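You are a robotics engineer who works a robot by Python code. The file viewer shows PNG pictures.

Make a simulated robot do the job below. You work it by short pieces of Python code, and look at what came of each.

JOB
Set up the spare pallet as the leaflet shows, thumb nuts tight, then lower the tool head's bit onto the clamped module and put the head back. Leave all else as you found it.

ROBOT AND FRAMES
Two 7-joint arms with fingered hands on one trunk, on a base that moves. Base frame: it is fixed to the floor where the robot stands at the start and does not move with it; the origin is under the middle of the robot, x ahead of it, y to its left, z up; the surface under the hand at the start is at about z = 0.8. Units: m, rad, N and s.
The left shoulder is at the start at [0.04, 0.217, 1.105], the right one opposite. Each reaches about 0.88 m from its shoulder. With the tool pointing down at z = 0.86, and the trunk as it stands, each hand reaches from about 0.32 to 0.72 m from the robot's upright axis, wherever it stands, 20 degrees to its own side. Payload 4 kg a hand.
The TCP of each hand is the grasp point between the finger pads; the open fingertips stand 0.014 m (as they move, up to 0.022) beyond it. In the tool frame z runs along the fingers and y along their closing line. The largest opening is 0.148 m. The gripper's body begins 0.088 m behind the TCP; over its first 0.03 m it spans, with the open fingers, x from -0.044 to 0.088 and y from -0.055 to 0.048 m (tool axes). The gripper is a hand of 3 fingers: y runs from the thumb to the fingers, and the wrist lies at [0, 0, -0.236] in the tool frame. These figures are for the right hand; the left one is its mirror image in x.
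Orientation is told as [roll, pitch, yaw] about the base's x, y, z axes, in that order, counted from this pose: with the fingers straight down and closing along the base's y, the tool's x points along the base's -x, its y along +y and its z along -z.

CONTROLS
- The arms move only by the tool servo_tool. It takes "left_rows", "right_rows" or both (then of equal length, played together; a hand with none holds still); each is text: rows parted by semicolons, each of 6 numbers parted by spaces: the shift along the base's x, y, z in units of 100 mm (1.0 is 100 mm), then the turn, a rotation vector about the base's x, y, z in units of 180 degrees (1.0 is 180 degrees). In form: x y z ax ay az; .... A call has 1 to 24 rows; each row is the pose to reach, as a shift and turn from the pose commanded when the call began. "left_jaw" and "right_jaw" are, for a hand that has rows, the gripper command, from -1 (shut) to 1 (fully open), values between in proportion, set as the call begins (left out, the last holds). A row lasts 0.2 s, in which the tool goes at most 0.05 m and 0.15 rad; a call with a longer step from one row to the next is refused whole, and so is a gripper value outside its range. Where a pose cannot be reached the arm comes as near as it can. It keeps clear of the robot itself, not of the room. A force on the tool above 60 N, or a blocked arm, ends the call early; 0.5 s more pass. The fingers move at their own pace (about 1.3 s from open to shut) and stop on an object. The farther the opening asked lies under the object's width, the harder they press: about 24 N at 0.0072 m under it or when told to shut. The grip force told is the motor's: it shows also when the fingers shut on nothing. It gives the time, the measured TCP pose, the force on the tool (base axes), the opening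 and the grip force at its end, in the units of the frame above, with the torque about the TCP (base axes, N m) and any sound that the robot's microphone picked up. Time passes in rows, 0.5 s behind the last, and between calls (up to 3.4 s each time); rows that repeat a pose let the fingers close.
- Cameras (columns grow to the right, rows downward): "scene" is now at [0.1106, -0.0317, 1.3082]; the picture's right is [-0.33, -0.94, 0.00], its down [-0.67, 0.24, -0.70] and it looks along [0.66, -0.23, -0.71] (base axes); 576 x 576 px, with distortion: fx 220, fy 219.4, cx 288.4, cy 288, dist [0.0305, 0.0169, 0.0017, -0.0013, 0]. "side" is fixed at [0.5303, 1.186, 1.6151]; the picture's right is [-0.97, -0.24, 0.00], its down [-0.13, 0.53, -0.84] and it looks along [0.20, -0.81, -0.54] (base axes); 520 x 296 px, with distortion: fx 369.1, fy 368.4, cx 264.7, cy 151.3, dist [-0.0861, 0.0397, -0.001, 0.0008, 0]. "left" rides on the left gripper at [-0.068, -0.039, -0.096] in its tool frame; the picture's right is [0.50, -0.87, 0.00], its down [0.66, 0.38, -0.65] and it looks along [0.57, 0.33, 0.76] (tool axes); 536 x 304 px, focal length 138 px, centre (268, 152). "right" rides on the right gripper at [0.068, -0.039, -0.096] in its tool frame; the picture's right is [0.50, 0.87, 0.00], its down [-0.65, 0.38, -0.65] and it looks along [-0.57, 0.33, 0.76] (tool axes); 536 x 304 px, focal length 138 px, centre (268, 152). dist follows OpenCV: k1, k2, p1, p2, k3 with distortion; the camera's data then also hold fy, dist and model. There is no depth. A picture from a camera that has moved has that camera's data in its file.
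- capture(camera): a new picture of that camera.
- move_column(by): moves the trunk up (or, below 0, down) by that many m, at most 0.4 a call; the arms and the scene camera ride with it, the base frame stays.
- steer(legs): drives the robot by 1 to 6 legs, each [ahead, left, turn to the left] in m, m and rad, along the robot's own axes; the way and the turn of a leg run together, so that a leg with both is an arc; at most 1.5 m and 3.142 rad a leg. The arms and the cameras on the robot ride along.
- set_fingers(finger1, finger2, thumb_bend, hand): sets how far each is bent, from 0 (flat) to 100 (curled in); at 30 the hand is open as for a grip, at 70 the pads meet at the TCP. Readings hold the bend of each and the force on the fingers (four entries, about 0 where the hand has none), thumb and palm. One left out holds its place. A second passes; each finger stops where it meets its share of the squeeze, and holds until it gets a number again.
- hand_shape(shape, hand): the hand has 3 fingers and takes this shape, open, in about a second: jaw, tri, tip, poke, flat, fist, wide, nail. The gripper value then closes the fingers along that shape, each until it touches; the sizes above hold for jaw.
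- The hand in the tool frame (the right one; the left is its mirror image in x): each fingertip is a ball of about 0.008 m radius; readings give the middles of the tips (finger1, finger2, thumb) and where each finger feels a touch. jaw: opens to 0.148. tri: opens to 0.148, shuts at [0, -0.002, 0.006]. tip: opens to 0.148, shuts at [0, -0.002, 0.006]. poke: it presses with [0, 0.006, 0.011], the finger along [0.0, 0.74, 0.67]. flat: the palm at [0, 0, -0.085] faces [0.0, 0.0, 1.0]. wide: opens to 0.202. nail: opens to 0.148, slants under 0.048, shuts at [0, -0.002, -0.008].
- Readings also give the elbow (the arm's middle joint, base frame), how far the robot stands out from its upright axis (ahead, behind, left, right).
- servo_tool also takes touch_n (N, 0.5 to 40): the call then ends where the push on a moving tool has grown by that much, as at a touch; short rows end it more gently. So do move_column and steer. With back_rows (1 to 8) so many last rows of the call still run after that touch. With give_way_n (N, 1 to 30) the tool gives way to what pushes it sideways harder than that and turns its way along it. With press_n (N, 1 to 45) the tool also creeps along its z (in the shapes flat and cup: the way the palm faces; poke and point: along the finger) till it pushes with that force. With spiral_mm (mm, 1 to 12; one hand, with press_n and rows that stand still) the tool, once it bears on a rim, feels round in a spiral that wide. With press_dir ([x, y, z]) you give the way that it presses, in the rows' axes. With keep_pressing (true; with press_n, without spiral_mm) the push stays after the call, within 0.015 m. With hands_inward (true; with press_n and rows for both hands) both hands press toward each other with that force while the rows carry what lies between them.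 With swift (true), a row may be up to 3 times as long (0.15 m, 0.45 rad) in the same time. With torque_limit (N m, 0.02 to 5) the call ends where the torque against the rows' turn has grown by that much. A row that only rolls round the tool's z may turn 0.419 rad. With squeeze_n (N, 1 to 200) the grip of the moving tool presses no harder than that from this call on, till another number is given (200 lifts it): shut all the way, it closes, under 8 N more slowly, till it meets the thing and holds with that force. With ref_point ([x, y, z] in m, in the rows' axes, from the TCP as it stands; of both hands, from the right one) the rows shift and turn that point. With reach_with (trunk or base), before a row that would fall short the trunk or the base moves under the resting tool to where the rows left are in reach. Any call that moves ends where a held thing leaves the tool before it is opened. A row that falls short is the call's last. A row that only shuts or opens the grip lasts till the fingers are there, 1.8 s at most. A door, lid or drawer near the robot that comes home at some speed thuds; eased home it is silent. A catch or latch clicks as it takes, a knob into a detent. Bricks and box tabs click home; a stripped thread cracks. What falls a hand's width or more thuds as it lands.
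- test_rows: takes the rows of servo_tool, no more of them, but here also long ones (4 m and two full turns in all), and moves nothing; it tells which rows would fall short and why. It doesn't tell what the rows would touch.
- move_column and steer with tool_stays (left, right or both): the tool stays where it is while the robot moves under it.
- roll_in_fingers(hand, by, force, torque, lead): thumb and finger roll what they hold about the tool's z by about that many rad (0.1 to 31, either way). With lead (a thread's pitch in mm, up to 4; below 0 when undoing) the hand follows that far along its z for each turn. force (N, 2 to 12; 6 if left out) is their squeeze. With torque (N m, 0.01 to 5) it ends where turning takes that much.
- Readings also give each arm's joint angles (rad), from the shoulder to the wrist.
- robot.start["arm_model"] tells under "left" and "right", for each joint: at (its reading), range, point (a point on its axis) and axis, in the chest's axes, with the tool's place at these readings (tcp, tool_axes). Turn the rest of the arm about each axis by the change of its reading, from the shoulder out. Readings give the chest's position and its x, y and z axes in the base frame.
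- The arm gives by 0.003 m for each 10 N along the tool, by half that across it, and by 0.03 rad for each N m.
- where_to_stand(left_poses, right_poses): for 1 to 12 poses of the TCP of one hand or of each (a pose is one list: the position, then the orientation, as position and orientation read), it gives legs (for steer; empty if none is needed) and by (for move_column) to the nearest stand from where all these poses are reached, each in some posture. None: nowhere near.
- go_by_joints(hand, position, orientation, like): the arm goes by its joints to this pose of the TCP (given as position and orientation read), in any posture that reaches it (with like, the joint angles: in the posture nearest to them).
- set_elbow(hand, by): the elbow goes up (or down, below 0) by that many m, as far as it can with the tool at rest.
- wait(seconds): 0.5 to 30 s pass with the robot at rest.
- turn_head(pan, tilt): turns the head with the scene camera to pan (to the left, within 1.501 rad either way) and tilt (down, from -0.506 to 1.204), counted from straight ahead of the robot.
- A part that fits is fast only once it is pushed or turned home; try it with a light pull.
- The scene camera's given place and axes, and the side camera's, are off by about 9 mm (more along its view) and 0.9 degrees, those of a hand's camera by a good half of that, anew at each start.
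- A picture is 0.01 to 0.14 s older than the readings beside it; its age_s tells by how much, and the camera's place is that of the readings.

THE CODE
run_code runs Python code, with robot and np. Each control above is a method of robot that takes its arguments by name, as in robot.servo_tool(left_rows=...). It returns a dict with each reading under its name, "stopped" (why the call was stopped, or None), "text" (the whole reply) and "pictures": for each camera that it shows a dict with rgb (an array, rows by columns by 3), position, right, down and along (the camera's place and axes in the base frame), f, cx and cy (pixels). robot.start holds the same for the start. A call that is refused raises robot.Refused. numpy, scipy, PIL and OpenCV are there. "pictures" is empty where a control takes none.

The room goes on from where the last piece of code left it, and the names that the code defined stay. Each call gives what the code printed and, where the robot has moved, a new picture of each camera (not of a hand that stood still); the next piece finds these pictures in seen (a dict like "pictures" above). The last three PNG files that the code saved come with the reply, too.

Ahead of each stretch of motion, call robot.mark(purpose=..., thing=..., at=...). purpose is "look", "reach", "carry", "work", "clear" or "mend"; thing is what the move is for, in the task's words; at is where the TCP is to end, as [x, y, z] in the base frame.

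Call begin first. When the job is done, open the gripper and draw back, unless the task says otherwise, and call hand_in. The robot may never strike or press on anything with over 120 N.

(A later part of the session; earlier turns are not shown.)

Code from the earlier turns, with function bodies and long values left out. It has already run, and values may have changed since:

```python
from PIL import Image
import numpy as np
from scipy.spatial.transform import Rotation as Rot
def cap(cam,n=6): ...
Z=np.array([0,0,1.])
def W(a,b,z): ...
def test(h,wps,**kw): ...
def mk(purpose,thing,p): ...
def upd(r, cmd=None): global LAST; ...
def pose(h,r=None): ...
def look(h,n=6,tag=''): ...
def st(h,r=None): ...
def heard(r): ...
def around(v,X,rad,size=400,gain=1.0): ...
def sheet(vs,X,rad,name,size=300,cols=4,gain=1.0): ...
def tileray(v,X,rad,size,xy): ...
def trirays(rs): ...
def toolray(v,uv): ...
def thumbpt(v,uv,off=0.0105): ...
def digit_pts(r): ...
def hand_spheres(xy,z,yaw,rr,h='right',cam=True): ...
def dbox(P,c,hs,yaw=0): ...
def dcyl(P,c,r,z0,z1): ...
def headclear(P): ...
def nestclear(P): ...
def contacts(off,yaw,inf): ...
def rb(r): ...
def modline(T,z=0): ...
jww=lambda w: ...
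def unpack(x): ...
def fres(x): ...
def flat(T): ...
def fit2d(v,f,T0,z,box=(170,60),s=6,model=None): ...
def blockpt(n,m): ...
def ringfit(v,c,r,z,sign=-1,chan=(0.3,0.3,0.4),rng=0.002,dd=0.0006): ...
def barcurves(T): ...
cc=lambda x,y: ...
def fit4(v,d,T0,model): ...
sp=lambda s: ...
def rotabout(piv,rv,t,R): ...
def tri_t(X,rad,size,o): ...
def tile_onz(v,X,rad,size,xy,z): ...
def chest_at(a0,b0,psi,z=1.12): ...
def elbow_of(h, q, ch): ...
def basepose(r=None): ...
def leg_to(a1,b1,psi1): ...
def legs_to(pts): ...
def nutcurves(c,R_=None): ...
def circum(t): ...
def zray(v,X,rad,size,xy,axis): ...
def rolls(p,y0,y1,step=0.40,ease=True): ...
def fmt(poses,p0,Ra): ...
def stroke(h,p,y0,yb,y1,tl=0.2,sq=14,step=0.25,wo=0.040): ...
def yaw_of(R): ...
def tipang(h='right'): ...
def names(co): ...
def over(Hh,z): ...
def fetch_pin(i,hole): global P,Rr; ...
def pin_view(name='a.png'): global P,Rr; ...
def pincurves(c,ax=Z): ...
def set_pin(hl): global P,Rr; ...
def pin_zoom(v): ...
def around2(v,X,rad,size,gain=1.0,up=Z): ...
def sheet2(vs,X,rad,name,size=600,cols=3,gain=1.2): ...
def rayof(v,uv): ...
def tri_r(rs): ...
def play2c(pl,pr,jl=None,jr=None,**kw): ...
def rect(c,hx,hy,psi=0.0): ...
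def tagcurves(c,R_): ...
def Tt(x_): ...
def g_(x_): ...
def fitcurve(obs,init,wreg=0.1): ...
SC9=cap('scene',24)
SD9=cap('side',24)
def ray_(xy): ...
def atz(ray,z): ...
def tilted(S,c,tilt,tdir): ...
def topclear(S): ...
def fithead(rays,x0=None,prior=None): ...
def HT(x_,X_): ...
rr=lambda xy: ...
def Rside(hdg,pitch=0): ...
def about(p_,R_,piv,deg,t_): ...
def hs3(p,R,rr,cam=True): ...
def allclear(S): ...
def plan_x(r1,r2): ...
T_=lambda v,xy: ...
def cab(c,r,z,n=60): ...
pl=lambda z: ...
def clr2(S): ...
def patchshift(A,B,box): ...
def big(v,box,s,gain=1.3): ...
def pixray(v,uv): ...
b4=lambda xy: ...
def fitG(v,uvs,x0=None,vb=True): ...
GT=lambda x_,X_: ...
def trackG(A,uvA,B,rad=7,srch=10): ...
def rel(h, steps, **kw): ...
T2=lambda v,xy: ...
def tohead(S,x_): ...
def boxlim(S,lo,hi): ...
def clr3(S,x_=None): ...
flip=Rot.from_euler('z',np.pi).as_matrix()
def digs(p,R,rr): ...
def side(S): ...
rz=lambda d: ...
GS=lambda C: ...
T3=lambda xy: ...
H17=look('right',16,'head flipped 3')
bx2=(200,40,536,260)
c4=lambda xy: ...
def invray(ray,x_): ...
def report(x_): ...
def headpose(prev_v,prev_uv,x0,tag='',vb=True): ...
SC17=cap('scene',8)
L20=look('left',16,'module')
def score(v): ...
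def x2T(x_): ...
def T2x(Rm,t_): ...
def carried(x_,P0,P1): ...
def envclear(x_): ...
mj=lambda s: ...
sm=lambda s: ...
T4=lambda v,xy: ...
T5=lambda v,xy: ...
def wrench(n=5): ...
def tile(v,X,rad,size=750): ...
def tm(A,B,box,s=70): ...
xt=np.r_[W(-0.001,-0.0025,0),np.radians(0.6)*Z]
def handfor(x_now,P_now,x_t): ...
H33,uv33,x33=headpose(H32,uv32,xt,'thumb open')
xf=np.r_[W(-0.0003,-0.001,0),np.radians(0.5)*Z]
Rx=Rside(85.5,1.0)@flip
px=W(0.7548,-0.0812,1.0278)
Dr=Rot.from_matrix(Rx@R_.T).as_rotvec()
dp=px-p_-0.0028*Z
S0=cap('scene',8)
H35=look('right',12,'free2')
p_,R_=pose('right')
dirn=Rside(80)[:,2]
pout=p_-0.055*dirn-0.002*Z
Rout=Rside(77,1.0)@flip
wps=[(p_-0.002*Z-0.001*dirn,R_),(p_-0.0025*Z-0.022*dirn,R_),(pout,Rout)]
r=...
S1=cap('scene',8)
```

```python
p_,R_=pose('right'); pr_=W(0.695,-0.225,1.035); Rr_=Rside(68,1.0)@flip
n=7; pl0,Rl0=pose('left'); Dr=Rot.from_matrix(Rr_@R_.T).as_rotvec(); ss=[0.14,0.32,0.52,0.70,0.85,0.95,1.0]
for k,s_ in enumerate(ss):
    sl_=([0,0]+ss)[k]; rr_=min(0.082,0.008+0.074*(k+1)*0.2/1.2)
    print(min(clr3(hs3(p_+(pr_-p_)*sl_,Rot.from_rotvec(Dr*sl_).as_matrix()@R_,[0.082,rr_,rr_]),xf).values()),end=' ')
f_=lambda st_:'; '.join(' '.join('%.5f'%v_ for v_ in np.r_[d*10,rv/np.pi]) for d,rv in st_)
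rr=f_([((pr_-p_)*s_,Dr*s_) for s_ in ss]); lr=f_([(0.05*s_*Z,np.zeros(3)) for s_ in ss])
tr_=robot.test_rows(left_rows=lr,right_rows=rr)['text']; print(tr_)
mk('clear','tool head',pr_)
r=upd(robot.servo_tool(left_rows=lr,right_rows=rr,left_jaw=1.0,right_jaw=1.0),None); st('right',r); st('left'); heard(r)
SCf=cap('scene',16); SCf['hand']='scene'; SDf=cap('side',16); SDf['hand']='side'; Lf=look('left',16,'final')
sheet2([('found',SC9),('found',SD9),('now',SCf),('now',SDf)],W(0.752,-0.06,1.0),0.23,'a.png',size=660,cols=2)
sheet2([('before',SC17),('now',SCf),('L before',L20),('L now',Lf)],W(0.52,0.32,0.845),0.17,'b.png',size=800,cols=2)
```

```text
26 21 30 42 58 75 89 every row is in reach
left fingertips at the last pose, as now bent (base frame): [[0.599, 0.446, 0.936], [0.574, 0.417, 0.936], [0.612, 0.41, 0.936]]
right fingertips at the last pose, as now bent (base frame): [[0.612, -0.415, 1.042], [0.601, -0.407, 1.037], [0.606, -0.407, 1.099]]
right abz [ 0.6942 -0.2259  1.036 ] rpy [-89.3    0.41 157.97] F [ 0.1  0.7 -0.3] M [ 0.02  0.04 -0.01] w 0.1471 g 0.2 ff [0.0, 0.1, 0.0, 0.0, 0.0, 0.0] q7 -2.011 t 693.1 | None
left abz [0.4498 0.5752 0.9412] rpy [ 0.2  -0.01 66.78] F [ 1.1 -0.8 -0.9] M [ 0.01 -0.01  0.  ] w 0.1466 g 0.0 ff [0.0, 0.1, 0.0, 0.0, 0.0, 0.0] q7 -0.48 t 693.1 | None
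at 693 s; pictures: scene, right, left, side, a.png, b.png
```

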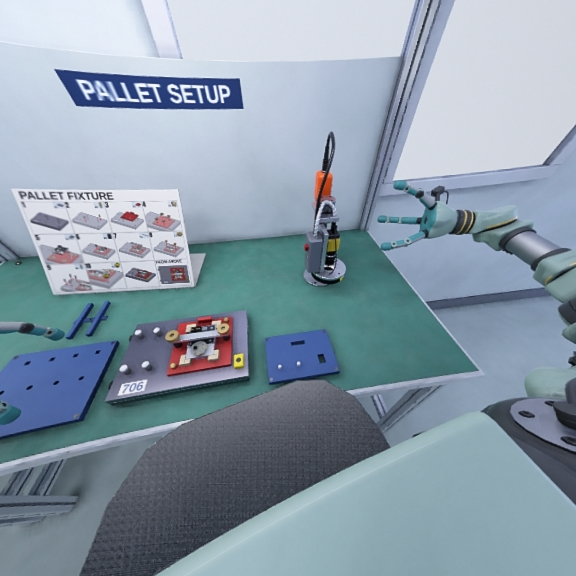

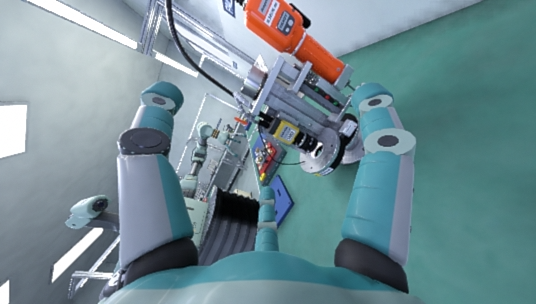

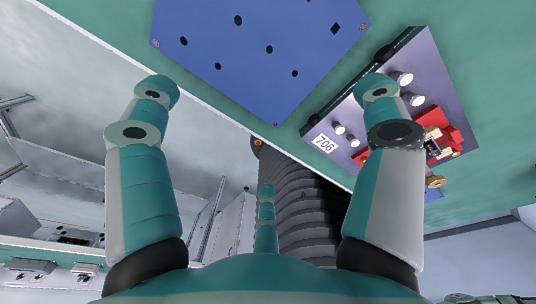

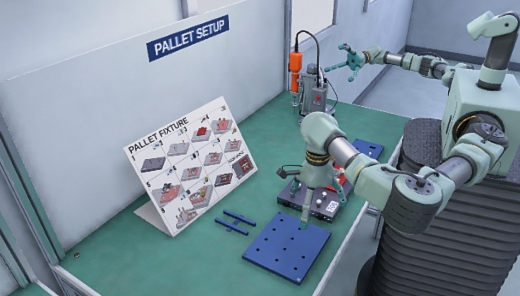

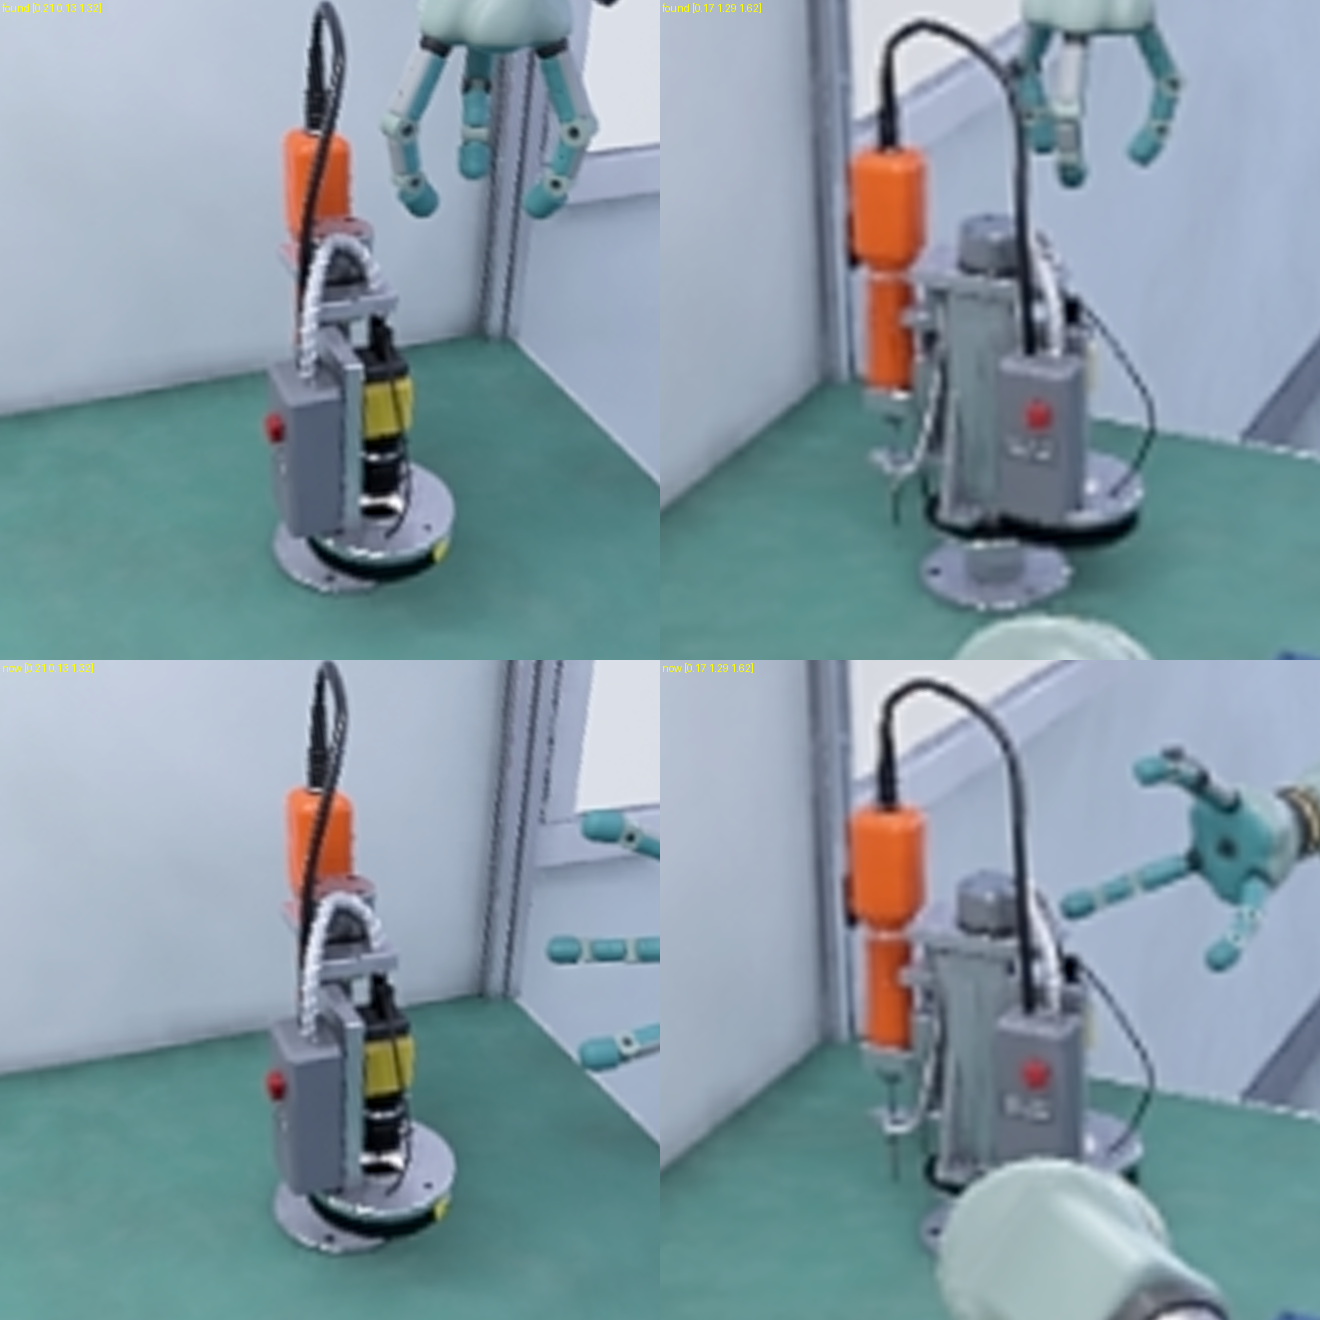

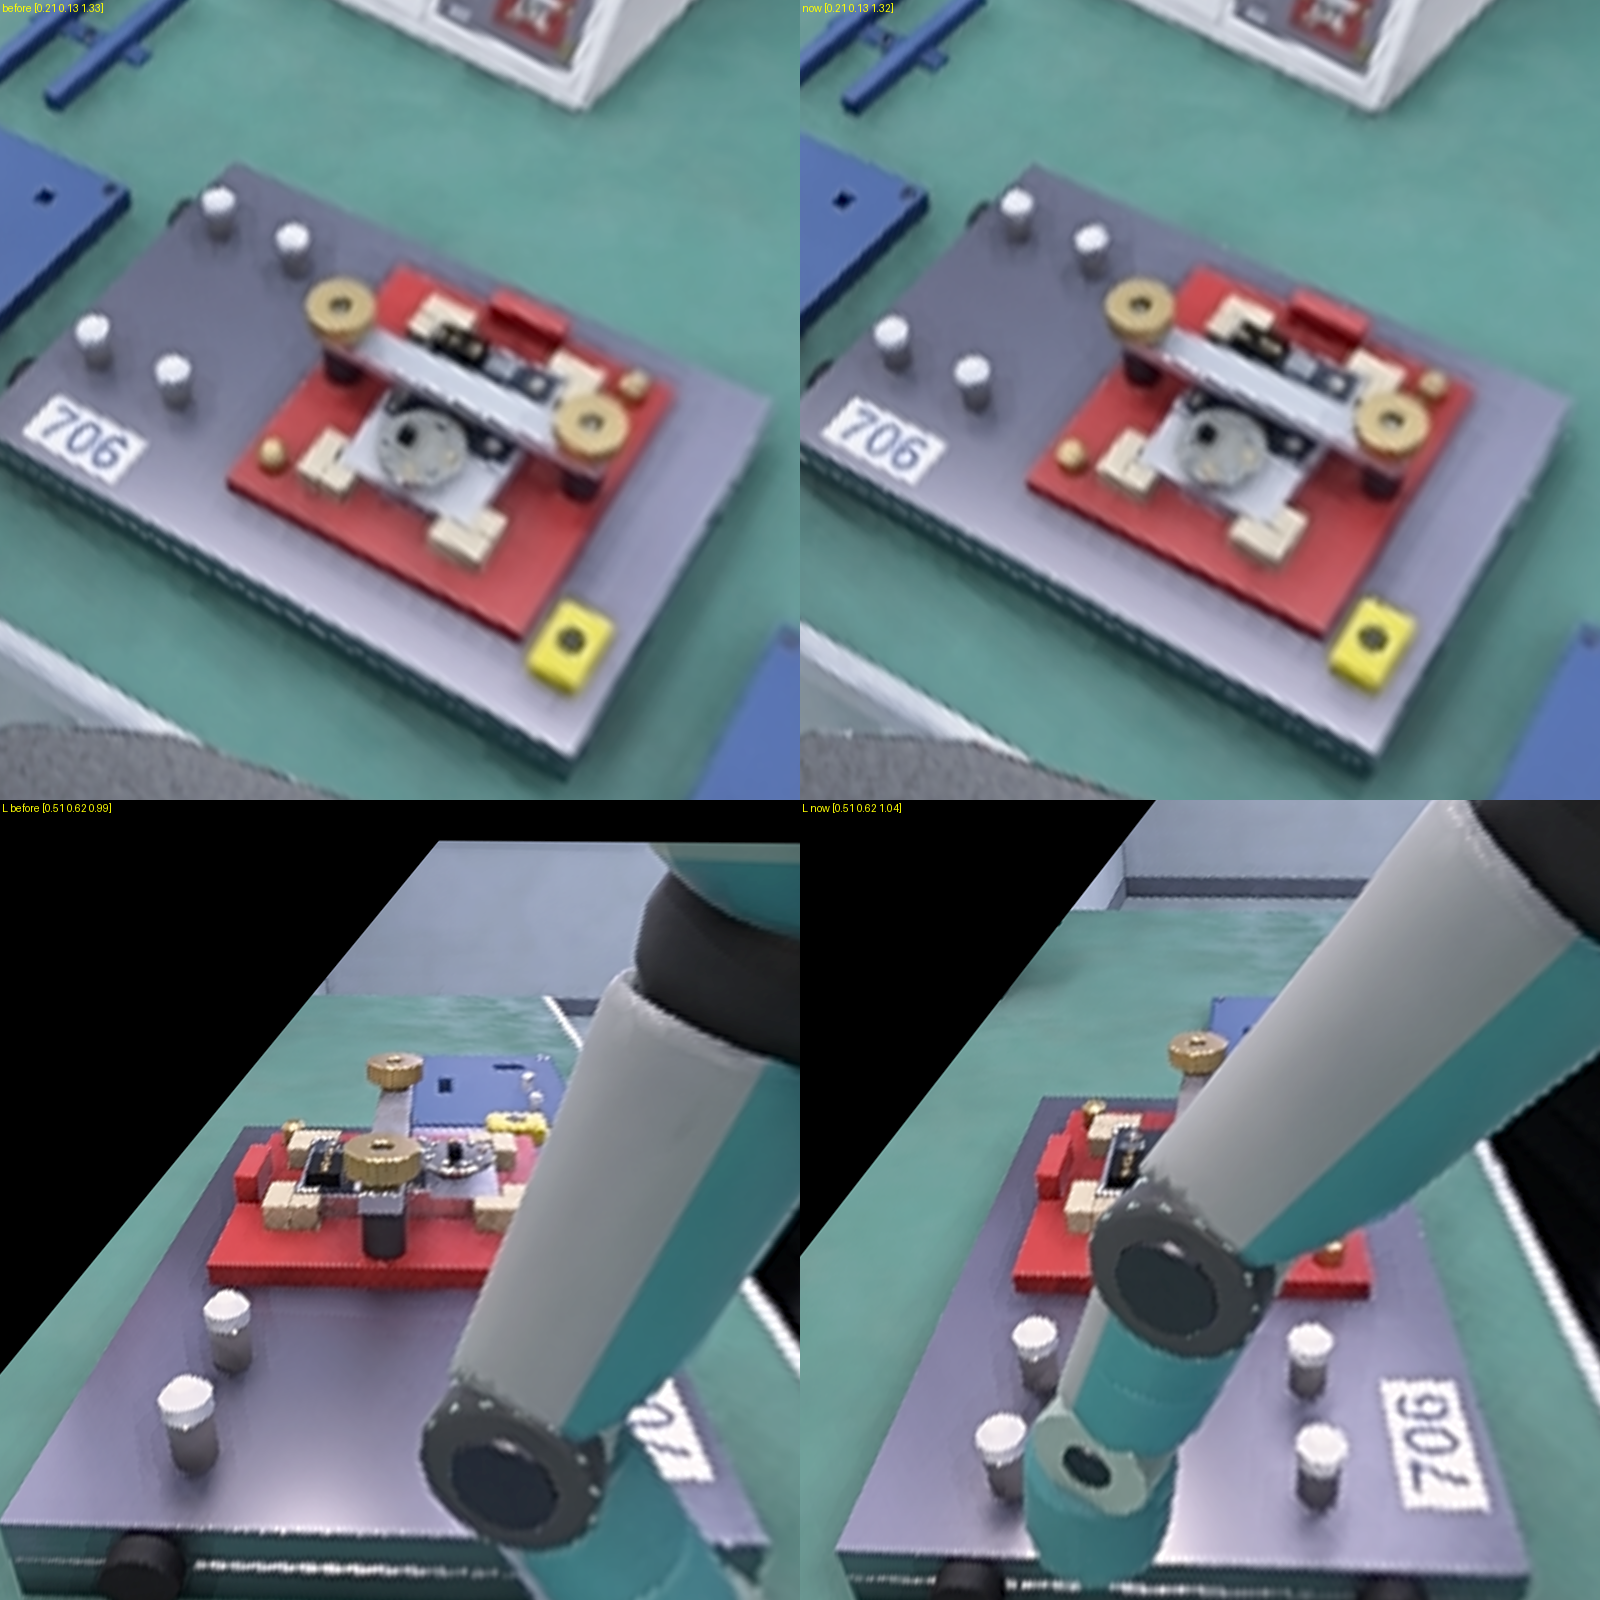

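Request:
hand_in()

```text
Handed in.
```

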